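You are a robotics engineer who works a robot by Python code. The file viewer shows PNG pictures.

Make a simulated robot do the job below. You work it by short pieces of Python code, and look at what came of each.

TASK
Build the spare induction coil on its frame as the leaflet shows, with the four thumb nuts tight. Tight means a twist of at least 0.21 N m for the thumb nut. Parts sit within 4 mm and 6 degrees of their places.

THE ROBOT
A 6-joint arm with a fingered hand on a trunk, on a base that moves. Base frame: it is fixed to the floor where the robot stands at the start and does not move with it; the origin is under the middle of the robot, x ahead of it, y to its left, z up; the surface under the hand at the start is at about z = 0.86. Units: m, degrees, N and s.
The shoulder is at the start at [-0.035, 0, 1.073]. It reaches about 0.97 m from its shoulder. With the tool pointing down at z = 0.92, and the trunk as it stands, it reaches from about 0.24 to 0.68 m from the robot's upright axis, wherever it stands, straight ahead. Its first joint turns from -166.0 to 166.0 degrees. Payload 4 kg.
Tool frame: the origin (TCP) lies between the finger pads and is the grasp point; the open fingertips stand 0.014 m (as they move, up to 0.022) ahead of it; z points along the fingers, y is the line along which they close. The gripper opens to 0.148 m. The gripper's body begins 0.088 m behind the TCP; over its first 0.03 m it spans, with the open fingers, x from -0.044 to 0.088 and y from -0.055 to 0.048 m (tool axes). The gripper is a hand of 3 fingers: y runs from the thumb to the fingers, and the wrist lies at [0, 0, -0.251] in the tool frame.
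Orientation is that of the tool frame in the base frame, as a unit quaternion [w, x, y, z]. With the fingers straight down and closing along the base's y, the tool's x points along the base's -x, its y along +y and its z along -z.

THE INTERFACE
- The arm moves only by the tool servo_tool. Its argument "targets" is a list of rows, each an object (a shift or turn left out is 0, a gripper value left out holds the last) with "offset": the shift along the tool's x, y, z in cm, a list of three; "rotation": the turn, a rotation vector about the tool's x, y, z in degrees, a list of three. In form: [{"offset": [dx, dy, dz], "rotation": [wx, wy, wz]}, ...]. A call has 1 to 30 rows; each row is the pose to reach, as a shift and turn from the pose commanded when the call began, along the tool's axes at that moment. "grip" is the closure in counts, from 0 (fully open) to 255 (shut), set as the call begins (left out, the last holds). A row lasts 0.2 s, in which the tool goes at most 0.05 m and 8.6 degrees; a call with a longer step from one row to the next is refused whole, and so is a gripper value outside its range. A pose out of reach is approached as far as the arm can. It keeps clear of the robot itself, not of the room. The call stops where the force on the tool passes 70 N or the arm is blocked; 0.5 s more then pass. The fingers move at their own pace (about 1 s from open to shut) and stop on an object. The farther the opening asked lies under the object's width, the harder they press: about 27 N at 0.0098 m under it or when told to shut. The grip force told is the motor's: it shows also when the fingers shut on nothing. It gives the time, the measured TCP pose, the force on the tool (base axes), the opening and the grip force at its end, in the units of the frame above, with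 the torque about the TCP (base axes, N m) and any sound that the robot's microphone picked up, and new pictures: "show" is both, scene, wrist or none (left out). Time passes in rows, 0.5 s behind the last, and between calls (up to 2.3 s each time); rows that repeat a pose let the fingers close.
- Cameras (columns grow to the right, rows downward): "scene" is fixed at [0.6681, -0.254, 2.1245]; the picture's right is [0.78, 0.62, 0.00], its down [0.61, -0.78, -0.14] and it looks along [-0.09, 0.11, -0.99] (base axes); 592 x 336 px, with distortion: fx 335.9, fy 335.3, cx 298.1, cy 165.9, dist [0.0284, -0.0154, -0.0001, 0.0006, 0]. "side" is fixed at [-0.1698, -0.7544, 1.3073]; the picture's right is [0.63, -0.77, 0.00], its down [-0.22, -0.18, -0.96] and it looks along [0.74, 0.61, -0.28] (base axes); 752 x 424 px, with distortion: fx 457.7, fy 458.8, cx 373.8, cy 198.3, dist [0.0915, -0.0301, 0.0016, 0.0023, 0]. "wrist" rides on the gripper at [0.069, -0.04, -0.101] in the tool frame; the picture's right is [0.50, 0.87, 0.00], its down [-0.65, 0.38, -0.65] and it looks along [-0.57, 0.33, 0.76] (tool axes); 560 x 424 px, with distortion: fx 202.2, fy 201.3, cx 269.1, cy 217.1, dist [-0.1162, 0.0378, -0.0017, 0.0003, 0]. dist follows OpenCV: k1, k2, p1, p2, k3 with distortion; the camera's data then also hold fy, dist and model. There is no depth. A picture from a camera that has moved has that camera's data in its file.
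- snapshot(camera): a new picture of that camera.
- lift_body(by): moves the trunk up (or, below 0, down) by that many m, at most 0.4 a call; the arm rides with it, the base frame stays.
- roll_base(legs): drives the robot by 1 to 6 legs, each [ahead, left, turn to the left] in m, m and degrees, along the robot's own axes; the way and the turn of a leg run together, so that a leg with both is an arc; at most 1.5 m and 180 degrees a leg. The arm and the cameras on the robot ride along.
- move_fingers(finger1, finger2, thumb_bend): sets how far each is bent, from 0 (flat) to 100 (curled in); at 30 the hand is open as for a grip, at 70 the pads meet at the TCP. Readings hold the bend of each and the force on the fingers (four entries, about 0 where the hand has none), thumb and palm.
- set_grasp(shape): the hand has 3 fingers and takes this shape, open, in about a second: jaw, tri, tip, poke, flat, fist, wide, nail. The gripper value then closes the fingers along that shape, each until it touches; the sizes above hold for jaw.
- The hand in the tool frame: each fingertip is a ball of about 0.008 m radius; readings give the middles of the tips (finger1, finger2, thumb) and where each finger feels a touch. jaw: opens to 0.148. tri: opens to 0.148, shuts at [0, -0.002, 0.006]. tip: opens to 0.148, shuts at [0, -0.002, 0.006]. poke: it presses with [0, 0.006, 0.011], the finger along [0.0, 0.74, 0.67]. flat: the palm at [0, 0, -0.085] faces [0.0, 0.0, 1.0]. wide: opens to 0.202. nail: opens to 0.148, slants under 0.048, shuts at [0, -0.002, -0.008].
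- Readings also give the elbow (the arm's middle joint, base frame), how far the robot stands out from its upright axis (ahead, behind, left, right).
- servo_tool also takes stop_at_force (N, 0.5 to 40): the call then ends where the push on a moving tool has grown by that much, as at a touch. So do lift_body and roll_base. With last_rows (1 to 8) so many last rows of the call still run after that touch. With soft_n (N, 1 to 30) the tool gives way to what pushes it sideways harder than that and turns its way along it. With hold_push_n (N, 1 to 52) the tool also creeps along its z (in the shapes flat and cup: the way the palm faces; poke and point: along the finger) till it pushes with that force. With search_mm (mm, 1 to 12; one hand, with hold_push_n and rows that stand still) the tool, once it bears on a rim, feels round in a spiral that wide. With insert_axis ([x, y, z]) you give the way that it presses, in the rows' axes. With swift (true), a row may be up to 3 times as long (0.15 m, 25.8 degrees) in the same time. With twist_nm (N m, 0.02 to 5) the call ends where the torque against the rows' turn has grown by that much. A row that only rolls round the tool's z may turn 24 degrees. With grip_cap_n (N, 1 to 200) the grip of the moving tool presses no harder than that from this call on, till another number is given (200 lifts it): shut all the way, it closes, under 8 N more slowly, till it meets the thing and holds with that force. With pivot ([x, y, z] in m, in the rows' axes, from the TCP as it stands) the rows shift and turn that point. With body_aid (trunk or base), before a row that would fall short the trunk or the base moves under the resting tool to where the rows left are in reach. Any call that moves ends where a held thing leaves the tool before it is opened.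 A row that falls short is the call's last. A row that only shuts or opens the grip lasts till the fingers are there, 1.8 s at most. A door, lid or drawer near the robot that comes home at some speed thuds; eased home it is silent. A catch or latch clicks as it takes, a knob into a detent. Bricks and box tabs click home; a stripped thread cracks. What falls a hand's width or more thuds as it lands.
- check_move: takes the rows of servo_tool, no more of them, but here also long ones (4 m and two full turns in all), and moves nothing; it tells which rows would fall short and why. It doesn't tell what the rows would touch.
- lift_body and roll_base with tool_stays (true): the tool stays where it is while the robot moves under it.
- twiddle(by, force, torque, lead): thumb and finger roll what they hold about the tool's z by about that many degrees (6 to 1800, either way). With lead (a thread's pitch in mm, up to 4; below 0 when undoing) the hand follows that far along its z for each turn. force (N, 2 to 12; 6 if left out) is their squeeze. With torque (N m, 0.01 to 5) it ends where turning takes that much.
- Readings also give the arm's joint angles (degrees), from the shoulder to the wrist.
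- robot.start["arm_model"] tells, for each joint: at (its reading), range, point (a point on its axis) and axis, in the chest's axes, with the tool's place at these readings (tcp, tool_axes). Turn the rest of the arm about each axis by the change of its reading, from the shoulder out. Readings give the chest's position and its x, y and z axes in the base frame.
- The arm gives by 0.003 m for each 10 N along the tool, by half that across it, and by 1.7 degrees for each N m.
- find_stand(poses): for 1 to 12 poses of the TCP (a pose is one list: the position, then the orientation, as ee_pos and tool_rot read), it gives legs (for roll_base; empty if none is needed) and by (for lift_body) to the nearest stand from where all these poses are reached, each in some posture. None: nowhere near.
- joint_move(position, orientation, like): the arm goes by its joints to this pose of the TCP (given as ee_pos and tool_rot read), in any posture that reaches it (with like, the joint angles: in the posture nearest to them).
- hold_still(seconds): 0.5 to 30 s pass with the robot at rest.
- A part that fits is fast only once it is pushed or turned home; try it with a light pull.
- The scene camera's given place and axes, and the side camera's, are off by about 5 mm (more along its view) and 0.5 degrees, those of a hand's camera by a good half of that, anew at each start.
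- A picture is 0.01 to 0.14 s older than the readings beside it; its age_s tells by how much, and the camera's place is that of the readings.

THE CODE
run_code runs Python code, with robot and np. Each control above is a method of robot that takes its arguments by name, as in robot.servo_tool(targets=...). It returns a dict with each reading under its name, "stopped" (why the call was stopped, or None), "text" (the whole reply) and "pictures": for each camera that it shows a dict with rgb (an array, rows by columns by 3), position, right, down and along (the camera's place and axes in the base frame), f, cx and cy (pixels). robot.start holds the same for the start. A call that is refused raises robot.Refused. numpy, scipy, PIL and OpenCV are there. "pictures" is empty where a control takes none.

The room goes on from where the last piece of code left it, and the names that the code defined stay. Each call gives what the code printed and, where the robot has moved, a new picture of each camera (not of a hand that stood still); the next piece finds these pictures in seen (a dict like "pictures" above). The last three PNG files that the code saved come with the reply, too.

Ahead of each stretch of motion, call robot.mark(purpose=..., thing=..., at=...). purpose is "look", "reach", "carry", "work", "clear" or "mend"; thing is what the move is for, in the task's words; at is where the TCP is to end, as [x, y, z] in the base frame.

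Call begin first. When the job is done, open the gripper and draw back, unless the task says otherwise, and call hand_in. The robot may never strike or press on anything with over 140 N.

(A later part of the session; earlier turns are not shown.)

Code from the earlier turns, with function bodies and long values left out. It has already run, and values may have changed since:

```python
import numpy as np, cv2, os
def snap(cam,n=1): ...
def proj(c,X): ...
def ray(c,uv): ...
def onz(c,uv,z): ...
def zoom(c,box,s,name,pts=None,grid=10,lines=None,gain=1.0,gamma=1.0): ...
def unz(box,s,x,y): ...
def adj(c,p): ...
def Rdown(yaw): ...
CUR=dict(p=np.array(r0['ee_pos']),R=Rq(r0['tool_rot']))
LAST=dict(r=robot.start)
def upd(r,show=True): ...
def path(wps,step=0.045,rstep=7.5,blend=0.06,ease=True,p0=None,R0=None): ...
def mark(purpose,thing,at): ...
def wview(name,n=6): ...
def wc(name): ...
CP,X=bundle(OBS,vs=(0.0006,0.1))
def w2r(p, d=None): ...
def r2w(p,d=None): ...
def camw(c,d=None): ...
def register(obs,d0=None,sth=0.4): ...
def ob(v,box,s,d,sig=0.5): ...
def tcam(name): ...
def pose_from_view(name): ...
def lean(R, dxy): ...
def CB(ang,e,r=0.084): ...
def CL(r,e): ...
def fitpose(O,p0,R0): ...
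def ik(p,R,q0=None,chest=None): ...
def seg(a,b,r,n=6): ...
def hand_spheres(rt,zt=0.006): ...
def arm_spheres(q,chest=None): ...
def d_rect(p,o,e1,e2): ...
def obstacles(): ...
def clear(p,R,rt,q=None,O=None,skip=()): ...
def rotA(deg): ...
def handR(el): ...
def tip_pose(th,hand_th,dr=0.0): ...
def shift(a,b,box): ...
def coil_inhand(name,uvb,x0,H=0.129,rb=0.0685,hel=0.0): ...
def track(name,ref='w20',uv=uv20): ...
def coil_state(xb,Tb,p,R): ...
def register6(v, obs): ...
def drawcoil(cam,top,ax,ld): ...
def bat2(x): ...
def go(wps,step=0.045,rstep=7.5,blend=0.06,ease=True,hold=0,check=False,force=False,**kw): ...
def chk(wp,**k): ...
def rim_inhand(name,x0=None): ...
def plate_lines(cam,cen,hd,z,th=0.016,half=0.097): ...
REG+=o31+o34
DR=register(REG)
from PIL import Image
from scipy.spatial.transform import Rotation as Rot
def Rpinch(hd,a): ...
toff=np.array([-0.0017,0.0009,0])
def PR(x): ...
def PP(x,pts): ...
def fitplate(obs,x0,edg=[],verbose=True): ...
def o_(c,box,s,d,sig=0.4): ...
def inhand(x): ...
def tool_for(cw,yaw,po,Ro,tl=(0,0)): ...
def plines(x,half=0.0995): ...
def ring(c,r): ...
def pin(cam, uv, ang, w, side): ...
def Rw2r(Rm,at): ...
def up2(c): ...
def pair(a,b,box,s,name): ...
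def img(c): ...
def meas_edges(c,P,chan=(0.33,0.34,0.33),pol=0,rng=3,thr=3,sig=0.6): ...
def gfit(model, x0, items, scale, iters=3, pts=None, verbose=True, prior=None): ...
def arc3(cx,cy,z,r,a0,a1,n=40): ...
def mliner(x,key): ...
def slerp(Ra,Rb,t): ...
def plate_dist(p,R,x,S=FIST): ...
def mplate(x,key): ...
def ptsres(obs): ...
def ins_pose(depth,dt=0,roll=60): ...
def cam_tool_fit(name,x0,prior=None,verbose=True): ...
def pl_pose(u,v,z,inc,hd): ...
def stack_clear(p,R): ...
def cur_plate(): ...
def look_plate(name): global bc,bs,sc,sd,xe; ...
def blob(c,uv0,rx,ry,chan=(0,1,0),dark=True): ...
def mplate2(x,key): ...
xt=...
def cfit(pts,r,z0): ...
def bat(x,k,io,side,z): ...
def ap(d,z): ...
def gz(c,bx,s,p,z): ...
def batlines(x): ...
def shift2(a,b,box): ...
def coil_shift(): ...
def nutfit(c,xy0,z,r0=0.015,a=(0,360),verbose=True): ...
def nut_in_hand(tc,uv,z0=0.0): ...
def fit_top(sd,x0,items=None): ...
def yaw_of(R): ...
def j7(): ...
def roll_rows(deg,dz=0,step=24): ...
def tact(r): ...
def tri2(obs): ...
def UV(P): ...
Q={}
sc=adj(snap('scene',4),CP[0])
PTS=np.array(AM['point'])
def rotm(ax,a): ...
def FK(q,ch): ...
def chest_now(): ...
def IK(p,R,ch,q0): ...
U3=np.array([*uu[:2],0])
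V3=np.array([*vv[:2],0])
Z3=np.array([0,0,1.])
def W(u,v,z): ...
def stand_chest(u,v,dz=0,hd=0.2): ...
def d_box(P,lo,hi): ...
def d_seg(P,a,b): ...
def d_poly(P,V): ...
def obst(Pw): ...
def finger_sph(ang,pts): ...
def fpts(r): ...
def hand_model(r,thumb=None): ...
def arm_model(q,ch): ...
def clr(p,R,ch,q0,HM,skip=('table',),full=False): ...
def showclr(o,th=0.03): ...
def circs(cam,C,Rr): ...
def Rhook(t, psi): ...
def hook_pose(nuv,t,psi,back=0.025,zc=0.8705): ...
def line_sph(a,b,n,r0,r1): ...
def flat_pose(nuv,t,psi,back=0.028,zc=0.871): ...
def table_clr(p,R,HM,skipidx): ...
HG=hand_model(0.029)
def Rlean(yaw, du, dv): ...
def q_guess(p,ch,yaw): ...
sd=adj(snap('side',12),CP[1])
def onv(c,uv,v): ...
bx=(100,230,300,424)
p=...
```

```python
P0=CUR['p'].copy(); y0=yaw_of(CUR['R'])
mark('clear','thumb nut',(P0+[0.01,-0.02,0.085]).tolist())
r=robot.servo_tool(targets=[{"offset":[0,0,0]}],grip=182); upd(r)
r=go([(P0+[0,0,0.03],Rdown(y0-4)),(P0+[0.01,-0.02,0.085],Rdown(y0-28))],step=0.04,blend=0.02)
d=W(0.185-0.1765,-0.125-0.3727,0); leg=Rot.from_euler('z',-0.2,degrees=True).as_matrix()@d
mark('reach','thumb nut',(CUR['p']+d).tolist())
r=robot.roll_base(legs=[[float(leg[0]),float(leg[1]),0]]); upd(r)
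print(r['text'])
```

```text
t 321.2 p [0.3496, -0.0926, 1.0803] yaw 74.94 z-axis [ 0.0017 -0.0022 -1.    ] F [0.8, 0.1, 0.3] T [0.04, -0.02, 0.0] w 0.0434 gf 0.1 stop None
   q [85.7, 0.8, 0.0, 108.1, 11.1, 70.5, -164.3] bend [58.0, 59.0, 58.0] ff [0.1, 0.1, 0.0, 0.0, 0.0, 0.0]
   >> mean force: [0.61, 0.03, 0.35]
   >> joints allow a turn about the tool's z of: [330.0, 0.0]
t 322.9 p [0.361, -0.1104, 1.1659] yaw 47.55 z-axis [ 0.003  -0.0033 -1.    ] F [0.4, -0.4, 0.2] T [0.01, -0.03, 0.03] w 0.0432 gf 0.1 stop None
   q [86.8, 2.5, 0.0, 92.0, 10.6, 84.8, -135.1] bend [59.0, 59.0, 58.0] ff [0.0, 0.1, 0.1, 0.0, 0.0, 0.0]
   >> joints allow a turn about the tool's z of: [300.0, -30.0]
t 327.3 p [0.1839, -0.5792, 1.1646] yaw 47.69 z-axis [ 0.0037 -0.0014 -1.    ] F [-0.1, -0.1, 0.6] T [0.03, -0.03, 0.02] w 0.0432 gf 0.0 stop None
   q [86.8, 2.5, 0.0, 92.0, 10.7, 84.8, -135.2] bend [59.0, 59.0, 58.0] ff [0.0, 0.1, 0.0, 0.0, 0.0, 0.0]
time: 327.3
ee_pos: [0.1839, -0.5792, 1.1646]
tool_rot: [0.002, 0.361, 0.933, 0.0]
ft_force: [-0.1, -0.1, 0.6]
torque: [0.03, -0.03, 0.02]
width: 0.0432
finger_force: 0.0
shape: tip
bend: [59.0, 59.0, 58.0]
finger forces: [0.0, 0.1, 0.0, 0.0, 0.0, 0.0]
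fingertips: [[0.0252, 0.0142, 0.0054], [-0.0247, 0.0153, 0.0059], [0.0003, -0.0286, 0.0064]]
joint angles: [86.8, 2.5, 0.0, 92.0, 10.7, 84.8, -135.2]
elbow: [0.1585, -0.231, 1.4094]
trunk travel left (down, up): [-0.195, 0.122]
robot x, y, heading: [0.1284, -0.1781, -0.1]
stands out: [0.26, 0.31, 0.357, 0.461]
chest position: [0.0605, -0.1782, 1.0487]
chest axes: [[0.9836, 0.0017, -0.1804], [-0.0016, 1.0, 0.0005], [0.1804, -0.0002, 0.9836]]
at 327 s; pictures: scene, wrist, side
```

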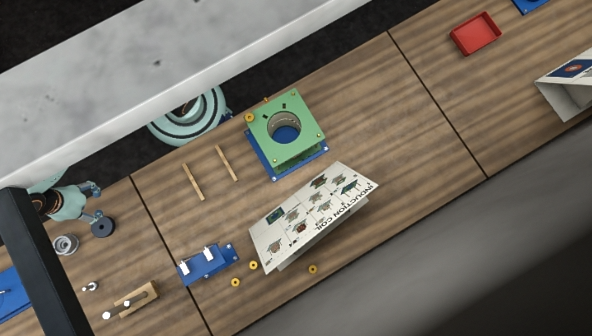

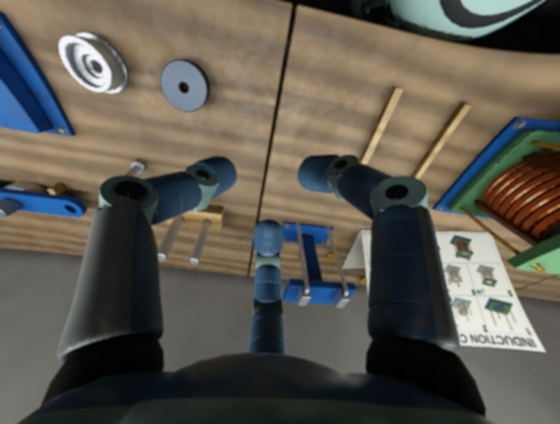

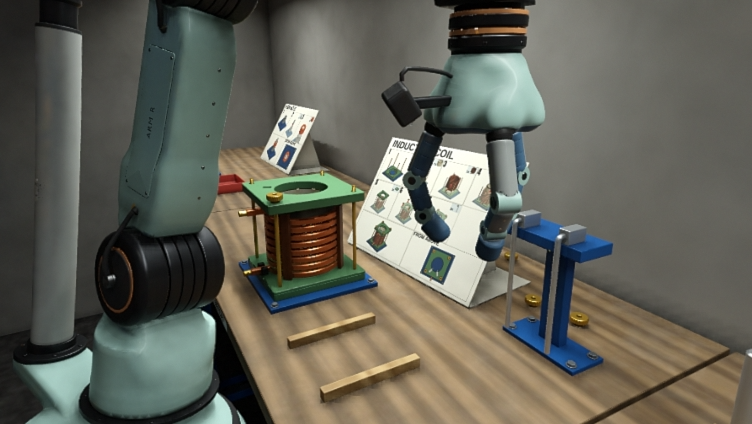

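```python
wview('s2a',10)
c=camw(wc('s2a'))
names=['bA','bD','r1','r2','r3','L1','L3','L4','Dt','Df','Af','n2']
for k in ('rk_FL','rk_FR','rk_BR'): X[k]=Q[k]
names+=['rk_FL','rk_FR','rk_BR']
for k in names: print(k,np.round(proj(c,X[k][None])[0],1))
zoom(c,(420,100,560,360),5,'a.png',grid=10,gamma=0.8,pts=[proj(c,X[k][None])[0] for k in names])
zoom(c,(270,205,380,320),10,'b.png',grid=10,gamma=0.7,pts=[proj(c,X[k][None])[0] for k in names])
print(REG[:1] if isinstance(REG,list) else type(REG))
```

```text
bA [518.7 124.7]
bD [439.7 207.7]
r1 [328.1 231.3]
r2 [322.4 242.8]
r3 [283.  238.6]
L1 [547.6 350.6]
L3 [372.6 346.7]
L4 [360.2 229.3]
Dt [541. 270.]
Df [459.9 206.9]
Af [530.2 141.6]
n2 [331.1 256.9]
rk_FL [355.7 288.9]
rk_FR [290.2 284.5]
rk_BR [282.8 300. ]
[('w9', array([0.5881, 0.0207, 0.8702]), array([89.5   , 59.1154]), 0.7)]
at 327 s; pictures: a.png, b.png
```

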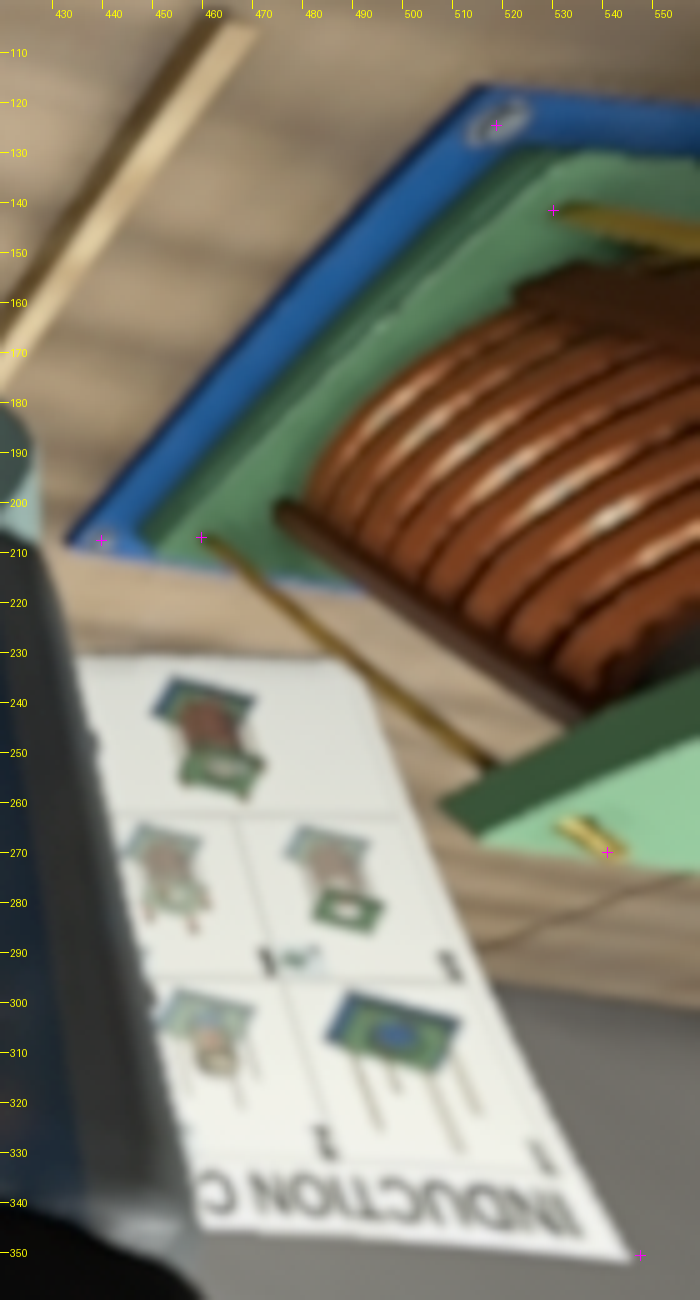

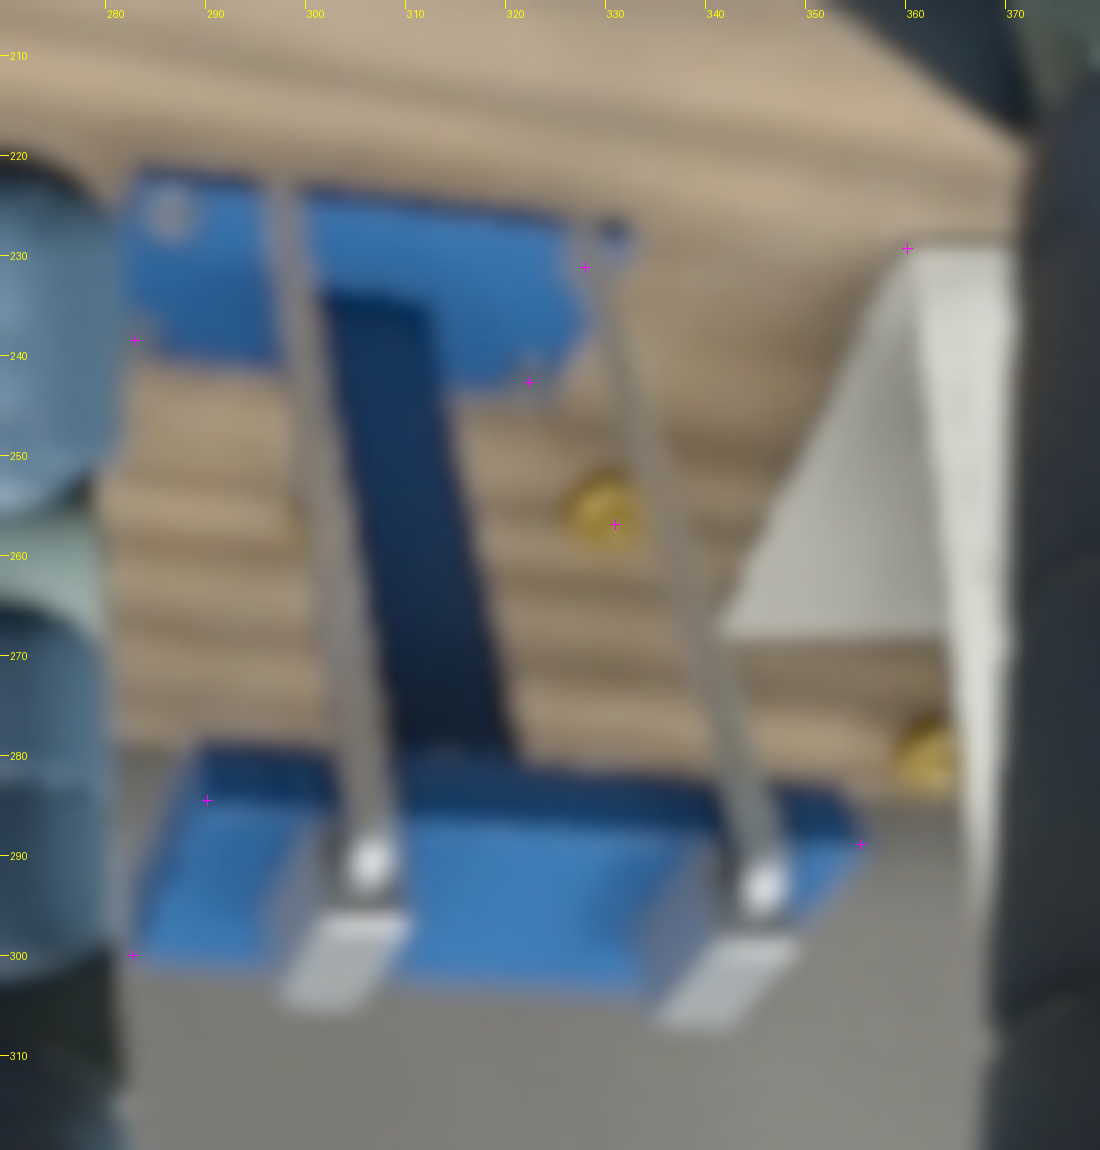

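```python
REG=ob('s2a',(420,100,560,360),5,dict(bA=(497,122),bD=(100,539),Dt=(613,851),Df=(205,540),Af=(560,211)),0.7)+ob('s2a',(270,205,380,320),10,dict(rk_FL=(868,843),rk_FR=(198,798),rk_BR=(132,963),L4=(908,246),n2=(612,522),r2=(530,378)),0.7)
print(DR); out=register(REG); print(out, DR)
```

```text
[ 0.0029  0.0045 -0.0012]
drift mm [2.0946 4.8356] deg -0.07534430478708386 sd [2.1509 1.0032] 0.20060476657403054 res [ 0.6  0.4  0.6  0.2 -0.6 -0.  -0.6 -1.2 -1.  -0.9 -0.7 -0.2  1.4 -0.   0.3 -1.4  0.   0.   0.6  0.   0.   0.4 -0. ]
[ 0.0021  0.0048 -0.0013] [ 0.0029  0.0045 -0.0012]
at 327 s; pictures: none, as the robot has not moved
```

```python
DR=np.array([0.0023,0.0048,-0.0013])
print(w2r(np.array([0.5,-0.3,1.])))
def chest_w():
    ch=chest_now(); return (r2w(ch[0].copy()),ch[1])
CH=chest_w(); print(UV(CH[0]+CH[1]@PTS[1]))
def pathclr(P,HM,q0=None,verbose=False,skip=('table',)):
    q=np.array(LAST['r']['joint angles']) if q0 is None else np.array(q0,float); worst={}; qs=[]
    for p,R in P:
        q,e,o=clr(p,R,CH,q,HM,skip); qs.append(q.copy())
        if e>1e-3: worst['reach']=-e
        for k,v in o.items(): worst[k]=min(worst.get(k,9),v)
        if verbose: print(UV(p),np.round(q),showclr(o))
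    return worst,np.array(qs)
L=[]
for yaw in range(-180,180,15):
    for du,dv in ((0,0),(0,-3),(2,-3),(3,-5),(0,-5)):
        for top in ((0,0),(0.015,-0.015),(0.025,-0.025)):
            R=Rlean(yaw,du,dv); P=[(W(0.7765+top[0]*min(1,(z-0.878)/0.1),-0.2146+top[1]*min(1,(z-0.878)/0.1),z),R) for z in np.linspace(0.878,1.14,9)]
            w,qs=pathclr(P,HG,q_guess(P[0][0],CH,yaw)); m=min(w.values()); L.append((round(m,4),yaw,du,dv,top,np.round(qs[0]),showclr(w,m+0.008)))
L.sort(key=lambda a:-a[0])
for l in L[:8]: print(l)
print([l for l in L if -170<l[5][6]<-100 and l[3]>=-3][:3])
```

```text
[ 0.5015 -0.2955  1.    ]
[ 0.1493 -0.1381  1.0433]
(np.float64(0.013), -165, 0, -5, (0, 0), array([ 32.,  41.,   0.,  68.,  12.,  64., 129.]), {'h_leaf': 0.014, 'h_rack': 0.013})
(np.float64(0.0108), -165, 0, -3, (0, 0), array([ 31.,  41.,   0.,  68.,   9.,  63., 130.]), {'h_leaf': 0.011, 'h_rack': 0.014})
(np.float64(0.0108), -150, 0, -5, (0, 0), array([ 32.,  41.,   0.,  68.,  12.,  64., 114.]), {'h_leaf': 0.011, 'h_rack': 0.017})
(np.float64(0.0095), -150, 0, -3, (0, 0), array([ 31.,  41.,   0.,  68.,   9.,  63., 115.]), {'h_leaf': 0.01})
(np.float64(0.009), -180, 0, -5, (0, 0), array([ 32.,  41.,   0.,  68.,  12.,  64., 144.]), {'h_leaf': 0.009, 'h_rack': 0.012})
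(np.float64(0.0074), -180, 0, -3, (0, 0), array([ 31.,  41.,   0.,  68.,   9.,  63., 145.]), {'h_leaf': 0.007, 'h_rack': 0.014})
(np.float64(0.006), -150, 0, 0, (0, 0), array([ 30.,  40.,   0.,  69.,   6.,  62., 118.]), {'a_leaf': 0.014, 'h_leaf': 0.006})
(np.float64(0.0056), -165, 0, 0, (0, 0), array([ 30.,  40.,   0.,  69.,   6.,  62., 133.]), {'a_leaf': 0.014, 'h_leaf': 0.006})
[(np.float64(0.0002), 105, 0, -3, (0, 0), array([  31.,   41.,    0.,   68.,    9.,   63., -140.]), {'h_leaf': 0.0, 'h_rack': 0.004}), (np.float64(-0.0025), 105, 0, 0, (0, 0), array([  30.,   40.,    0.,   69.,    6.,   62., -137.]), {'h_leaf': -0.002, 'h_rack': 0.004}), (np.float64(-0.0068), 120, 0, -3, (0, 0), array([  31.,   41.,    0.,   68.,    9.,   63., -155.]), {'h_leaf': -0.007})]
at 327 s; pictures: none, as the robot has not moved
```

```python
L=[]
def n2path(top,R):
    return [(W(0.7765+top[0]*np.clip((z-0.893)/0.045,0,1),-0.2146+top[1]*np.clip((z-0.893)/0.045,0,1),z),R) for z in [0.878,0.893,0.905,0.92,0.938,0.96,0.99,1.02,1.05,1.08,1.11,1.14]]
for yaw in range(-180,180,15):
    for du,dv in ((0,0),(0,-3),(2,-3)):
        for top in ((0.025,-0.03),(0.03,-0.05),(0.02,-0.015)):
            R=Rlean(yaw,du,dv); P=n2path(top,R)
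            w,qs=pathclr(P,HG,q_guess(P[0][0],CH,yaw)); m=min(w.values()); L.append((round(m,4),yaw,du,dv,top,np.round(qs[0]),showclr(w,m+0.008)))
L.sort(key=lambda a:-a[0])
for l in L[:8]: print(l)
print([l for l in L if -170<l[5][6]<0][:3])
```

```text
(np.float64(-0.0188), -180, 0, 0, (0.02, -0.015), array([ 30.,  40.,   0.,  69.,   6.,  62., 148.]), {'reach': -0.019})
(np.float64(-0.0188), -165, 0, 0, (0.02, -0.015), array([ 30.,  40.,   0.,  69.,   6.,  62., 133.]), {'reach': -0.019})
(np.float64(-0.0188), -150, 0, 0, (0.02, -0.015), array([ 30.,  40.,   0.,  69.,   6.,  62., 118.]), {'reach': -0.019})
(np.float64(-0.0188), -135, 0, 0, (0.02, -0.015), array([ 30.,  40.,   0.,  69.,   6.,  62., 103.]), {'reach': -0.019})
(np.float64(-0.0188), -120, 0, 0, (0.02, -0.015), array([30., 40.,  0., 69.,  6., 62., 88.]), {'reach': -0.019})
(np.float64(-0.0188), -105, 0, 0, (0.02, -0.015), array([30., 40.,  0., 69.,  6., 62., 73.]), {'reach': -0.019})
(np.float64(-0.0188), -90, 0, 0, (0.02, -0.015), array([30., 40.,  0., 69.,  6., 62., 58.]), {'reach': -0.019})
(np.float64(-0.0188), -75, 0, 0, (0.02, -0.015), array([30., 40.,  0., 69.,  6., 62., 43.]), {'reach': -0.019})
[(np.float64(-0.0188), -15, 0, 0, (0.02, -0.015), array([ 30.,  40.,   0.,  69.,   6.,  62., -17.]), {'h_leaf': -0.019, 'reach': -0.019}), (np.float64(-0.0188), 0, 0, 0, (0.02, -0.015), array([ 30.,  40.,   0.,  69.,   6.,  62., -32.]), {'reach': -0.019}), (np.float64(-0.0188), 15, 0, 0, (0.02, -0.015), array([ 30.,  40.,   0.,  69.,   6.,  62., -47.]), {'reach': -0.019})]
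at 327 s; pictures: none, as the robot has not moved
```

```python
from scipy.optimize import minimize
import time
def PZ(a): return (W(a[0],a[1],a[2]),Rlean(a[5],a[3],a[4]))
def interp(keys,n=4):
    keys=np.array(keys,float); out=[keys[0]]
    for a,b in zip(keys[:-1],keys[1:]):
        for t in np.linspace(0,1,n+1)[1:]: out.append(a+t*(b-a))
    return out
def cost(keys,HM,PZf=PZ,q0=None,cap=0.03,n=4,extra=None):
    A=interp(keys,n); P=[PZf(a) for a in A]; q=np.array(q0 if q0 is not None else LAST['r']['joint angles'],float); c_=0; ln=0; pw=None
    for p,R in P:
        q,e,o=clr(p,R,CH,q,HM)
        d=np.array(list(o.values())); c_+=np.sum(np.clip(cap-d,0,None)**3)*1e5+e*30+max(0,24-q[3])*0.01+max(0,abs(q[5])-108)*0.02
        if extra: c_+=extra(p,R)
        w=np.concatenate([p,p-0.25*R[:,2]])
        if pw is not None: ln+=np.linalg.norm(w-pw)
        pw=w
    return c_+0.5*ln
def optimise(keys,free,HM,iters=500,seed=0,**kw):
    rng=np.random.default_rng(seed); keys=np.array(keys,float); sc_=np.array([0.008,0.008,0.008,2,2,6])[:keys.shape[1]]; M=np.zeros_like(keys)
    for i,js in free.items():
        for j in js: M[i,j]=sc_[j]
    best=cost(keys,HM,**kw); s_=1.0; t0=time.time()
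    for it in range(iters):
        mask=(rng.random(keys.shape)<0.4); k2=keys+M*mask*rng.normal(size=keys.shape)*s_
        c_=cost(k2,HM,**kw)
        if c_<best: best,keys=c_,k2; s_=min(s_*1.3,2)
        else: s_=max(s_*0.96,0.15)
        if time.time()-t0>25: break
    return keys,best
print([UV(np.array(onz(sc,np.array(p,float),z)).reshape(-1)) for p,z in (((156,284),0.88),((118,310),0.88),((127,303),1.0),((106,315),1.0))])
pw=r2w(CUR['p'].copy()); a0=[*UV(pw),0,0,yaw_of(CUR['R'])]
res={}
for yf in (105,):
    keys=[a0,[0.66,-0.33,1.135,-18,0,75],[0.80,-0.27,1.08,-20,0,95],[0.805,-0.245,0.935,-3,0,yf],[0.7765,-0.2146,0.895,0,-3,yf],[0.7765,-0.2146,0.878,0,-3,yf]]
    k,b=optimise(keys,{1:range(6),2:range(6),3:range(6)},HG)
    print(np.round(k,3),b); w,qs=pathclr([PZ(a) for a in interp(k,4)],HG,verbose=True); res[yf]=k
```

```text
[array([ 0.6591, -0.5431,  0.88  ]), array([ 0.6696, -0.6964,  0.88  ]), array([ 0.6693, -0.5949,  1.    ]), array([ 0.6681, -0.6675,  1.    ])]
[[  0.384  -0.476   1.165   0.      0.     47.695]
 [  0.684  -0.326   1.147  -9.847  -3.708  83.554]
 [  0.813  -0.267   1.082 -13.966  -2.617  53.192]
 [  0.825  -0.247   0.91   -8.957  -0.32  135.677]
 [  0.776  -0.215   0.895   0.     -3.    105.   ]
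 [  0.776  -0.215   0.878   0.     -3.    105.   ]] 1.4288322925153851
[ 0.3841 -0.4765  1.1646] [  86.    2.    0.   92.   10.   85. -135.] {}
[ 0.4591 -0.4388  1.1603] [  76.    3.    0.   90.   13.   84. -134.] {}
[ 0.5342 -0.4011  1.156 ] [  66.    6.    0.   86.   14.   83. -133.] {}
[ 0.6092 -0.3635  1.1517] [  57.   10.    0.   79.   15.   81. -133.] {}
[ 0.6842 -0.3258  1.1473] [  50.   17.    0.   69.   16.   81. -134.] {}
[ 0.7164 -0.311   1.1309] [  46.   20.    0.   66.   15.   79. -123.] {}
[ 0.7485 -0.2962  1.1145] [  43.   23.    0.   63.   15.   77. -113.] {}
[ 0.7807 -0.2815  1.0981] [  41.   27.    0.   58.   14.   75. -102.] {}
[ 0.8128 -0.2667  1.0817] [ 38.  32.   0.  52.  13.  75. -92.] {}
[ 0.8159 -0.2616  1.0387] [  37.   33.    0.   57.   12.   70. -112.] {'h_rack': 0.03}
[ 0.8189 -0.2566  0.9957] [  35.   35.    0.   60.   11.   66. -132.] {'h_rack': 0.028}
[ 0.822  -0.2516  0.9526] [  34.   38.    0.   61.   10.   62. -152.] {}
[ 0.825  -0.2465  0.9096] [  33.   41.    0.   62.    9.   59. -171.] {}
[ 0.8129 -0.2385  0.906 ] [  32.   41.    0.   63.    9.   61. -163.] {}
[ 0.8008 -0.2306  0.9023] [  32.   40.    0.   65.    9.   62. -155.] {}
[ 0.7886 -0.2226  0.8987] [  31.   40.    0.   66.    9.   63. -147.] {'h_leaf': 0.027}
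[ 0.7765 -0.2146  0.895 ] [  31.   40.    0.   67.    9.   65. -139.] {'a_leaf': 0.029, 'h_leaf': 0.017, 'h_rack': 0.02}
[ 0.7765 -0.2146  0.8908] [  31.   40.    0.   68.    9.   64. -139.] {'a_leaf': 0.028, 'h_leaf': 0.018, 'h_rack': 0.023}
[ 0.7765 -0.2146  0.8865] [  31.   40.    0.   68.    9.   64. -140.] {'a_leaf': 0.027, 'h_leaf': 0.019, 'h_rack': 0.025}
[ 0.7765 -0.2146  0.8822] [  31.   40.    0.   68.    9.   63. -140.] {'a_leaf': 0.025, 'h_leaf': 0.02, 'h_sheet': 0.028, 'h_rack': 0.024}
[ 0.7765 -0.2146  0.878 ] [  31.   41.    0.   68.    9.   63. -140.] {'a_leaf': 0.024, 'h_leaf': 0.021, 'h_sheet': 0.025, 'h_rack': 0.022}
at 327 s; pictures: none, as the robot has not moved
```

```python
yf=108
keys=[a0,[0.684,-0.326,1.145,-11,-3,84],[0.812,-0.265,1.08,-14,-2.6,104],[0.815,-0.243,0.915,-6,-1,yf],[0.7765,-0.2146,0.897,0,-3,yf],[0.7765,-0.2146,0.878,0,-3,yf]]
k2,b=optimise(keys,{1:range(5),2:range(5),3:range(5)},HG,iters=300)
print(np.round(k2,3),b)
def to_wp(keys,PZf=PZ): 
    o=[]
    for a in keys:
        p,R=PZf(a); o.append((w2r(p.copy()),Rw2r(R,p)))
    return o
def check_wp(wp,HM,verbose=False,**kw):
    P=path(wp,**kw); w,qs=pathclr([(r2w(p.copy()),R) for p,R in P],HM,verbose=verbose); print('rows',len(P),'worst',showclr(w,0.035),'j4 min',qs[:,3].min().round(),'j6',qs[:,5].max().round()); return min(w.values())
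wp=to_wp(k2[1:-1])
m=check_wp(wp,HG,step=0.04,blend=0.03)
assert m>0.012
mark('reach','thumb nut',to_wp(k2[-1:])[0][0].tolist())
r=go(wp[:3],step=0.04,blend=0.03)
wview('n2pre',6)
c=camw(wc('n2pre'))
zoom(c,(0,0,560,424),2,'a.png',grid=40,gamma=0.8,pts=[proj(c,Q[k][None])[0] for k in ('n2','n3','n4','lf_baseBR')])
```

```text
[[  0.384  -0.476   1.165   0.      0.     47.695]
 [  0.669  -0.351   1.165 -11.682   4.265  84.   ]
 [  0.819  -0.289   1.072 -14.117  -1.056 104.   ]
 [  0.836  -0.25    0.903  -9.033   0.948 108.   ]
 [  0.776  -0.215   0.897   0.     -3.    108.   ]
 [  0.776  -0.215   0.878   0.     -3.    108.   ]] 1.4006258556941782
rows 20 worst {'a_leaf': 0.029, 'h_leaf': 0.017, 'h_rack': 0.021, 'h_probe0': 0.035} j4 min 53.0 j6 84.0
t 331.4 p [0.6884, -0.5352, 0.9035] yaw 107.40 z-axis [ 0.1425 -0.0725 -0.9871] F [0.5, -0.5, 0.0] T [-0.01, -0.02, -0.02] w 0.0432 gf 0.1 stop None
   q [32.7, 43.6, 0.0, 58.8, 7.3, 59.8, -142.7] bend [59.0, 59.0, 58.0] ff [0.0, 0.1, 0.0, 0.1, 0.0, 0.0]
   >> joints allow a turn about the tool's z of: [310.0, -30.0]
at 331 s; pictures: scene, wrist, side, a.png
```

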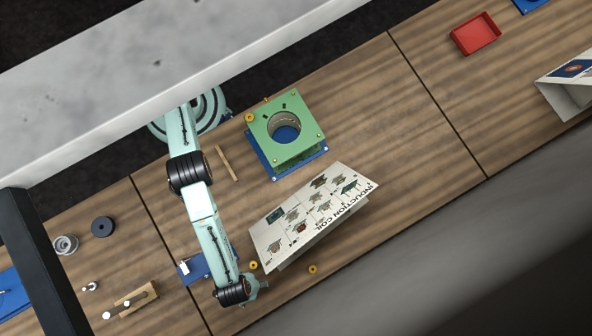

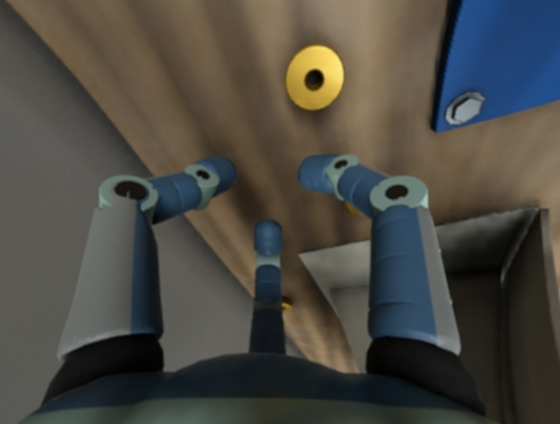

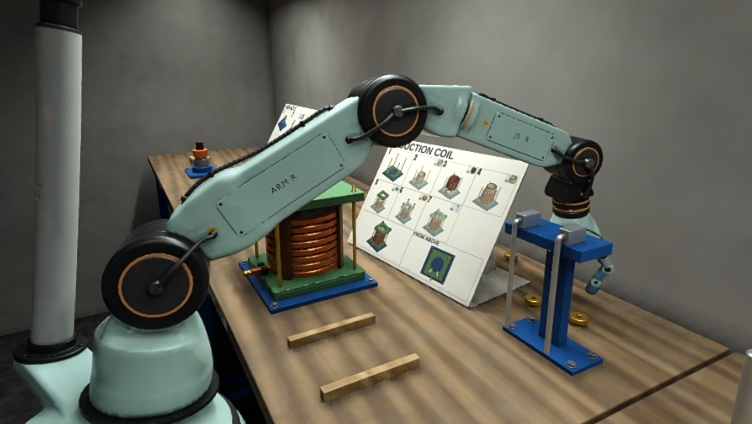

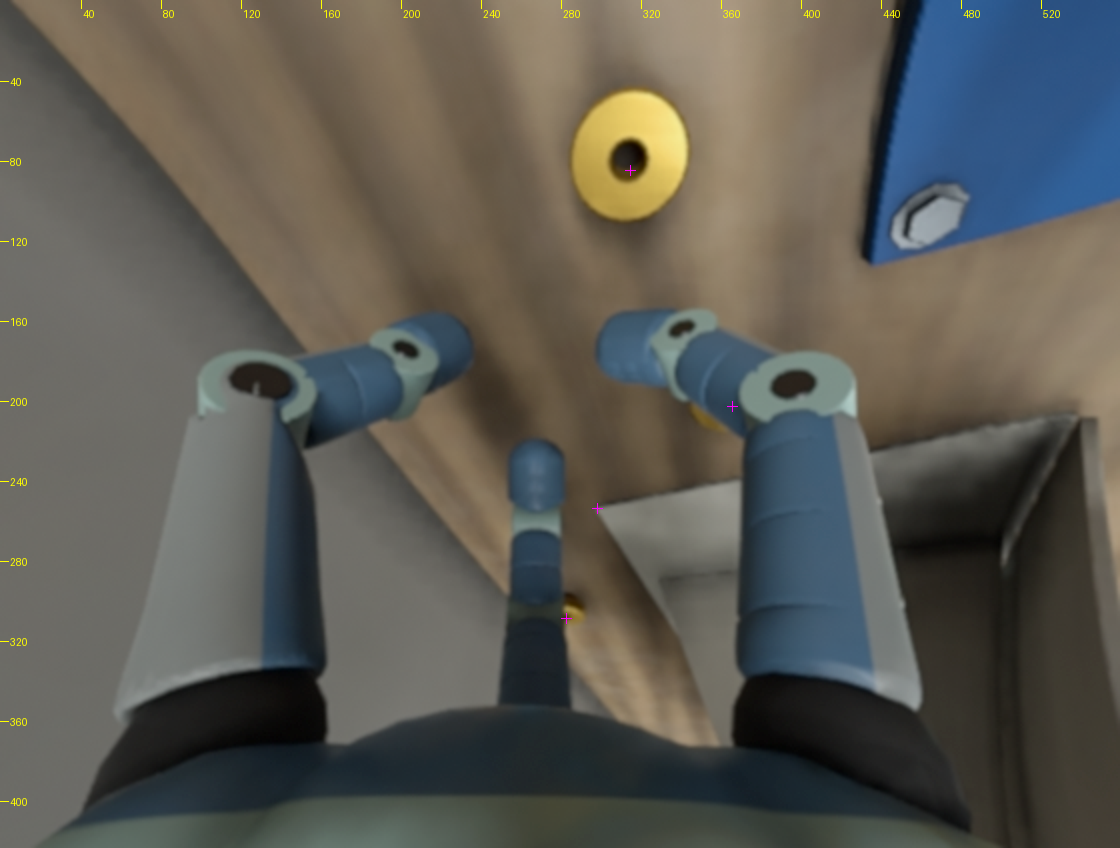

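```python
p0=np.array(onz(c,np.array([314,79.5]),0.877)).reshape(-1); x=nutfit(c,p0[:2],0.877); off=np.array([*(x[:2]-Q['n3'][:2]),0]); print(off)
p,R=to_wp(k2[4:5])[0]; p=p+off+R@toff
r=go([(p+[0,0,0.002],R)],step=0.025,hold=1)
wview('n2a',8)
c=camw(wc('n2a')); zoom(c,(190,110,350,270),6,'c.png',grid=10,gamma=0.8,pts=[proj(c,(Q['n2']+off)[None])[0]])
```

```text
x [ 0.6294 -0.5724  0.0143] n [60] med|r| 0.23 sd [0. 0. 0.]
[-0.001  -0.0022  0.    ]
t 332.8 p [0.6462, -0.4819, 0.9007] yaw 107.98 z-axis [ 0.0152  0.0449 -0.9989] F [1.0, -0.7, -0.3] T [-0.02, 0.04, 0.04] w 0.0432 gf 0.1 stop None
   q [31.3, 39.5, 0.0, 66.7, 9.0, 65.7, -142.6] bend [59.0, 59.0, 58.0] ff [0.1, 0.1, 0.0, 0.0, 0.0, 0.0]
   >> joints allow a turn about the tool's z of: [310.0, -30.0]
at 333 s; pictures: scene, wrist, side, c.png
```

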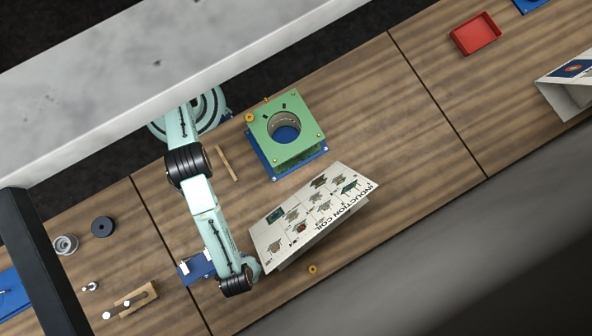

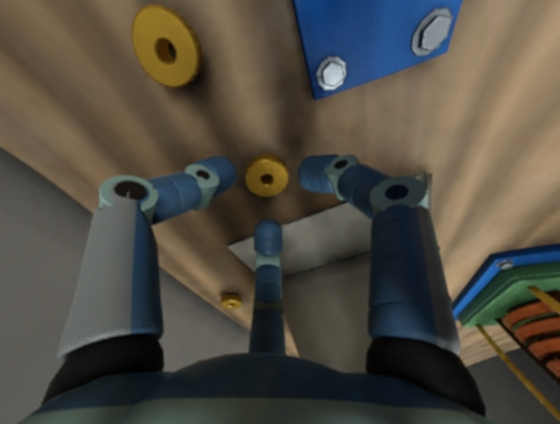

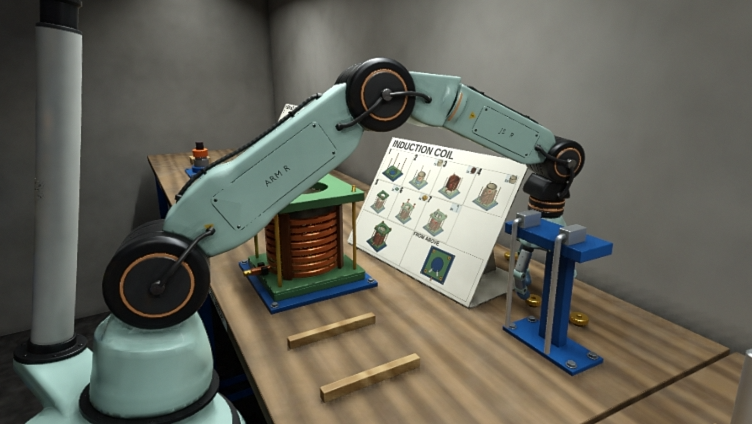

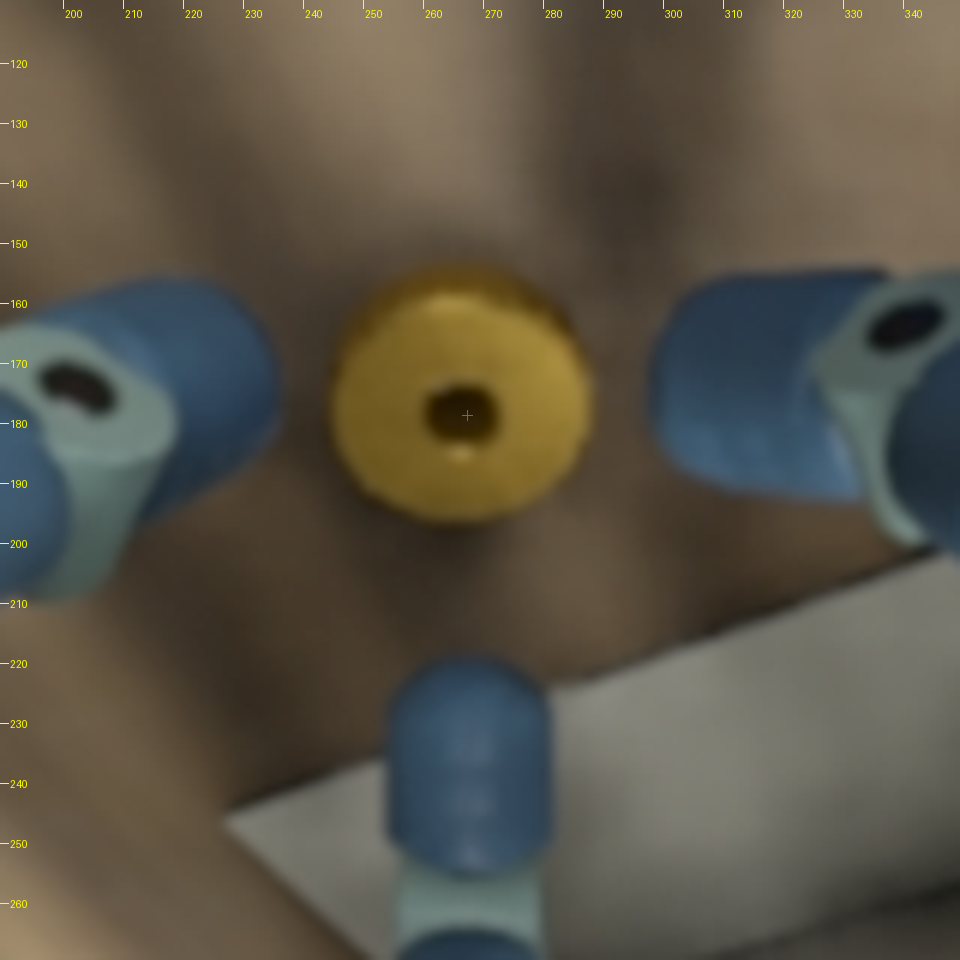

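```python
def nut_from_view(name,uv,z=0.877):
    c=camw(wc(name)); p0=np.array(onz(c,np.array(uv,float),z)).reshape(-1); x=nutfit(c,p0[:2],z,verbose=False); return np.array([x[0],x[1],z]),x[2]
def sync(name):
    pv,Rv=pose_from_view(name); CUR['p'],CUR['R']=pv.copy(),Rv.copy()
Nw,rad=nut_from_view('n2a',(266.5,178)); print(Nw-Q['n2'],rad)
sync('n2a')
R=to_wp(k2[5:6])[0][1]
pg=w2r(np.array([Nw[0],Nw[1],0.8722]))-R@(np.array([0,0,0.006])-toff); print(pg,CUR['p'])
r=go([(pg,R)],step=0.01,stop_at_force=4)
r=robot.servo_tool(targets=[{"offset":[0,0,0]}],grip=255,grip_cap_n=16); upd(r); print(tact(r))
```

```text
[-0.0008 -0.0032  0.001 ] 0.014778175735660653
[ 0.6456 -0.482   0.8783] [ 0.6464 -0.481   0.9003]
t 334.3 p [0.6446, -0.4824, 0.8783] yaw 108.00 z-axis [ 0.0191  0.0456 -0.9988] F [0.4, 0.4, -0.2] T [-0.01, -0.02, 0.01] w 0.0432 gf 0.0 stop None
   q [31.2, 40.7, 0.0, 68.3, 9.2, 62.9, -143.0] bend [59.0, 59.0, 58.0] ff [0.0, 0.1, 0.0, 0.0, 0.0, 0.0]
   >> joints allow a turn about the tool's z of: [310.0, -30.0]
t 335.6 p [0.6445, -0.4825, 0.8781] yaw 108.00 z-axis [ 0.0149  0.0469 -0.9988] F [-0.3, 0.7, -0.5] T [-0.01, 0.01, 0.02] w 0.0273 gf 10.1 stop None
   q [31.2, 40.7, 0.0, 68.3, 9.2, 62.9, -143.0] bend [64.0, 64.0, 62.0] ff [5.5, 6.4, 0.0, 0.0, 5.9, 0.1]
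   >> mean force: [0.15, -0.27, -0.16]
   >> touch: [[0.0124, 0.0075, 0.0051], [-0.0119, 0.0074, 0.0051], [0.0009, -0.0148, 0.0056]]
   >> joints allow a turn about the tool's z of: [310.0, -30.0]
(array([ 0.0001, -0.0012]), np.float64(0.020242971343485898))
at 336 s; pictures: scene, wrist, side
```

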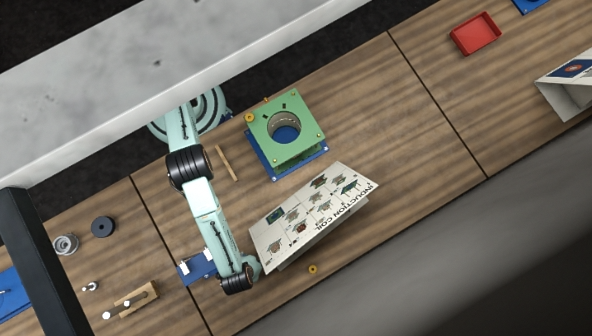

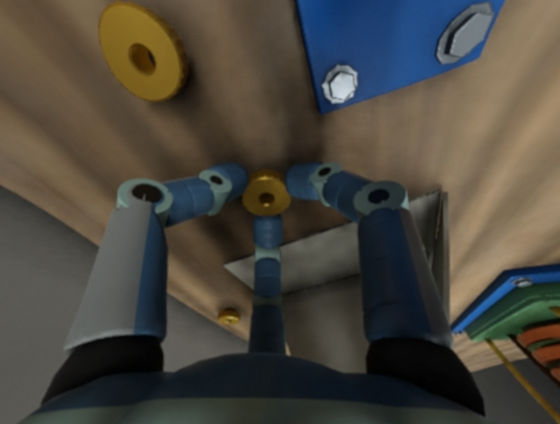

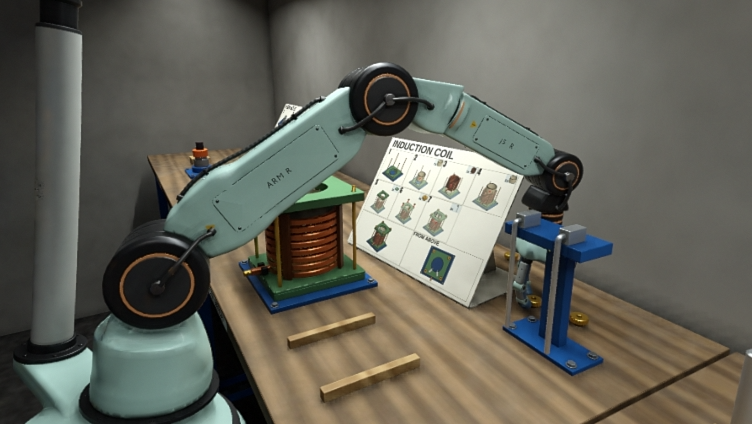

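```python
nax=CUR['R'].T@Z3; print(nax)
def Rnut(yaw,nax):
    R=Rdown(yaw); a=R@nax; ax=np.cross(a,Z3); return Rot.from_rotvec(ax/np.linalg.norm(ax)*np.arcsin(np.linalg.norm(ax))).as_matrix()@R
HC=hand_model(0.02)
RC=Rnut(186,nax); nc=np.array([0.0002,-0.0008,0.016])
pC=w2r(X['Ct'].copy())-RC@nc
keys=[[0.7765,-0.2146,0.878,0,-3,108],[0.78,-0.217,0.897,-0.5,-3,108],[0.83,-0.248,0.915,-8,0,108],[0.812,-0.275,1.075,-14,-1,108],[0.68,-0.27,1.145,-12,-2,116],[0.56,-0.03,1.15,-2,0,155],[0.525,0.17,1.14,0,0,182]]
k3,b=optimise(keys,{2:range(5),3:range(5),4:range(5),5:range(3)},HC,iters=250,n=3)
print(np.round(k3,3))
wp=to_wp(k3[1:6])+[(pC+[0,0,0.05]-0.03*V3,Rnut(182,nax)),(pC+[0,0,0.038],RC)]
m=check_wp(wp,HC,step=0.045,blend=0.035); assert m>0.012
mark('carry','thumb nut',pC.tolist())
r=go(wp,step=0.045,blend=0.035,hold=1); print(tact(LAST['r']))
def look_rod(name,k):
    global sd
    wview(name,8); sync(name)
    c=camw(wc(name)); u_=proj(c,X[k+'t'][None])[0]; print('rod px',u_)
    zoom(c,(190,100,350,260),6,'c.png',grid=10,gamma=0.8,pts=[u_])
    sd=adj(snap('side',10),CP[1]); b=proj(sd,X[k+'t'][None])[0]; box=(int(b[0])-30,int(b[1])-45,int(b[0])+30,int(b[1])+15); print(box)
    zoom(sd,box,14,'b.png',grid=5,gamma=0.7,lines=[proj(sd,np.array([X[k+'t'],X[k+'t']+[0,0,0.07]]))])
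look_rod('n2c','C')
```

```text
[-0.0286  0.04   -0.9988]
[[  0.776  -0.215   0.878   0.     -3.    108.   ]
 [  0.78   -0.217   0.897  -0.5    -3.    108.   ]
 [  0.832  -0.248   0.972  -1.244   1.604 108.   ]
 [  0.801  -0.259   1.086 -12.751   8.508 108.   ]
 [  0.717  -0.207   1.118  -2.251  10.865 116.   ]
 [  0.613  -0.035   1.138  -2.      0.    155.   ]
 [  0.525   0.17    1.14    0.      0.    182.   ]]
rows 20 worst {'a_leaf': 0.033, 'h_leaf': 0.024, 'h_rack': 0.023, 'h_asm': 0.034} j4 min 41.0 j6 85.0
t 340.1 p [0.5584, 0.0038, 1.1273] yaw -174.30 z-axis [-0.0378  0.0208 -0.9991] F [0.0, 0.3, 0.0] T [0.0, 0.0, 0.01] w 0.0267 gf 16.0 stop None
   q [-23.3, 9.7, 0.0, 77.9, -2.1, 84.3, -162.5] bend [65.0, 65.0, 62.0] ff [12.4, 13.9, 0.0, 0.0, 15.6, 0.0]
   >> touch: [[0.0119, 0.0063, 0.0054], [-0.0125, 0.0039, 0.0045], [0.0007, -0.0162, 0.0052]]
   >> joints allow a turn about the tool's z of: [330.0, -10.0]
(array([ 0.0007, -0.0018]), np.float64(0.01957072379434703))
rod px [262.9717 157.4563]
(291, 124, 351, 184)
at 340 s; pictures: scene, wrist, side, c.png, b.png
```

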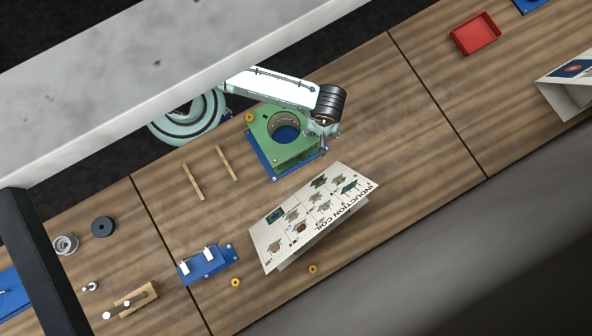

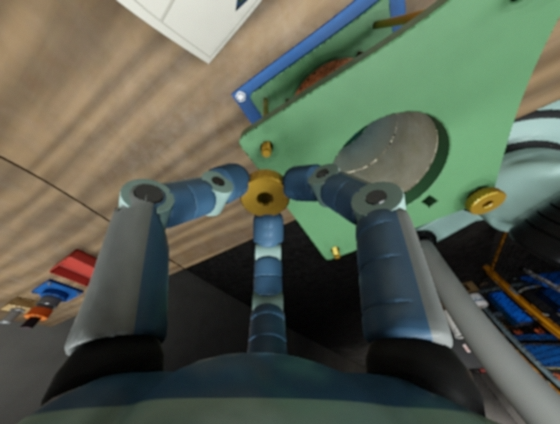

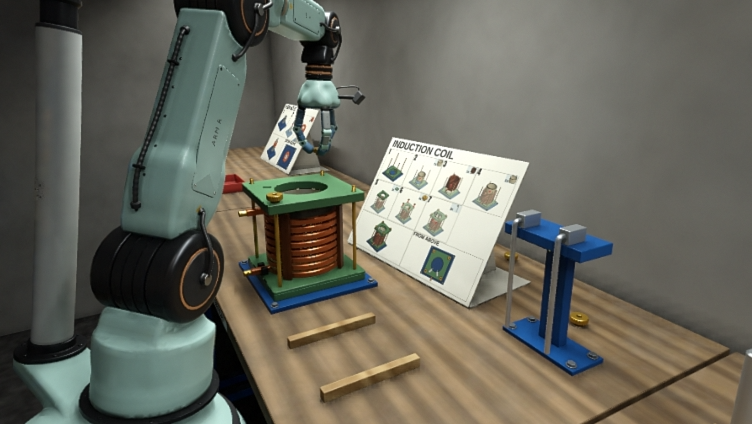

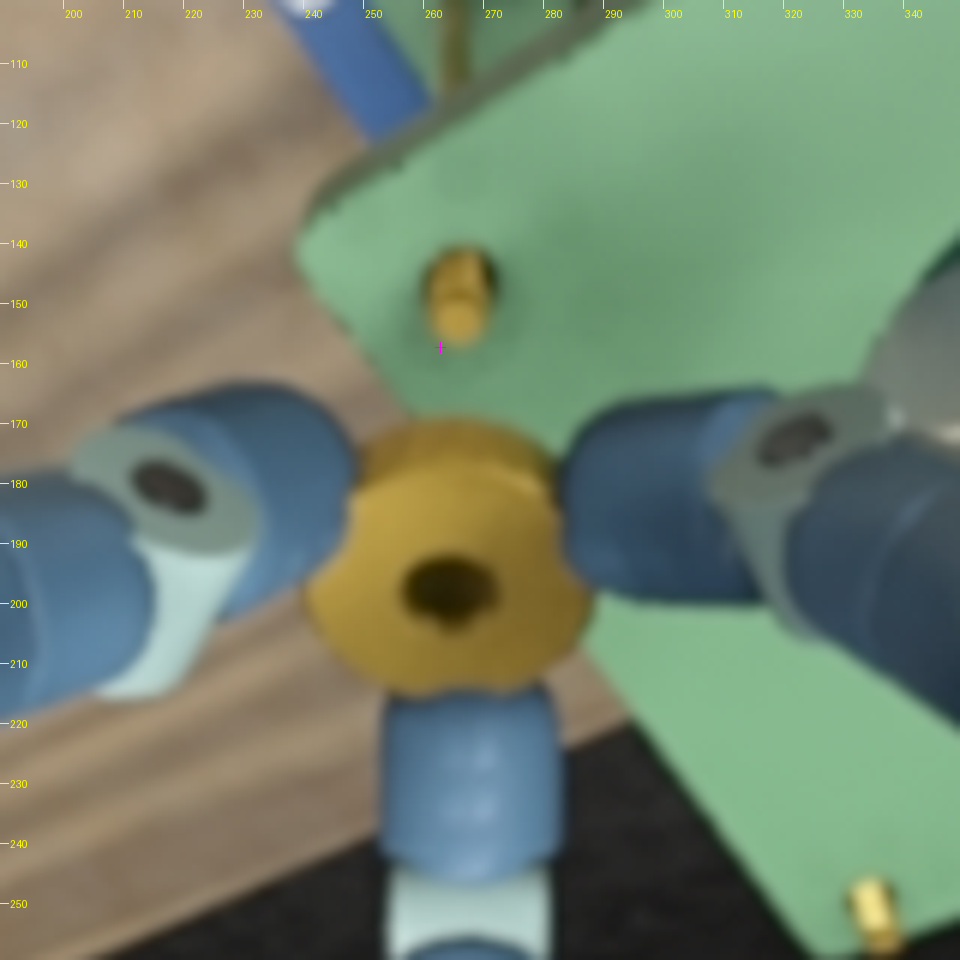

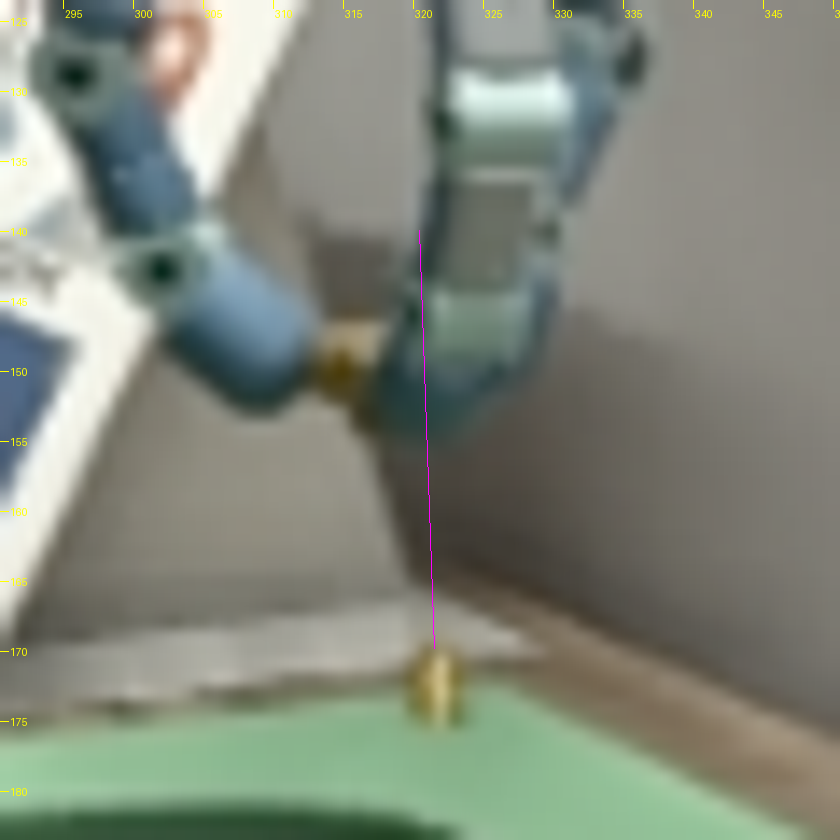

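```python
def rod_offset(name,rod_px,hole_px,ztop,zr=1.0745):
    c=camw(wc(name)); tc=tcam(name)
    nh=np.array(onz(tc,np.array(hole_px),ztop)).reshape(-1)
    Pn=r2w(CUR['p']+CUR['R']@nh); Pr=np.array(onz(c,np.array(rod_px),zr)).reshape(-1)
    return nh,Pn,Pr
bx=(190,100,350,260)
nh,Pn,Pr=rod_offset('n2c',unz(bx,6,458,322),unz(bx,6,450,591),0.0008); print(nh,Pn,Pr,Pr-Pn,Pr-X['Ct'])
c=camw(wc('n2c'))
zoom(c,(300,90,540,280),5,'a.png',grid=10,gamma=0.8,pts=[proj(c,X['Bt'][None])[0],proj(c,(X['At']+[0,0,0.004])[None])[0]],lines=[proj(c,l) for l in plines(xt[:6],0.0995)])
print(proj(sd,Pn[None]),proj(sd,np.array([[X['Ct'][0],X['Ct'][1],Pn[2]]])))
```

```text
[ 0.0027 -0.0028  0.0008] [ 0.5563 -0.0015  1.1262] [ 0.558  -0.0058  1.0745] [ 0.0016 -0.0043 -0.0517] [ 0.0005 -0.0046  0.0008]
[[320.5016 147.6153]] [[320.7546 147.536 ]]
at 340 s; pictures: a.png
```

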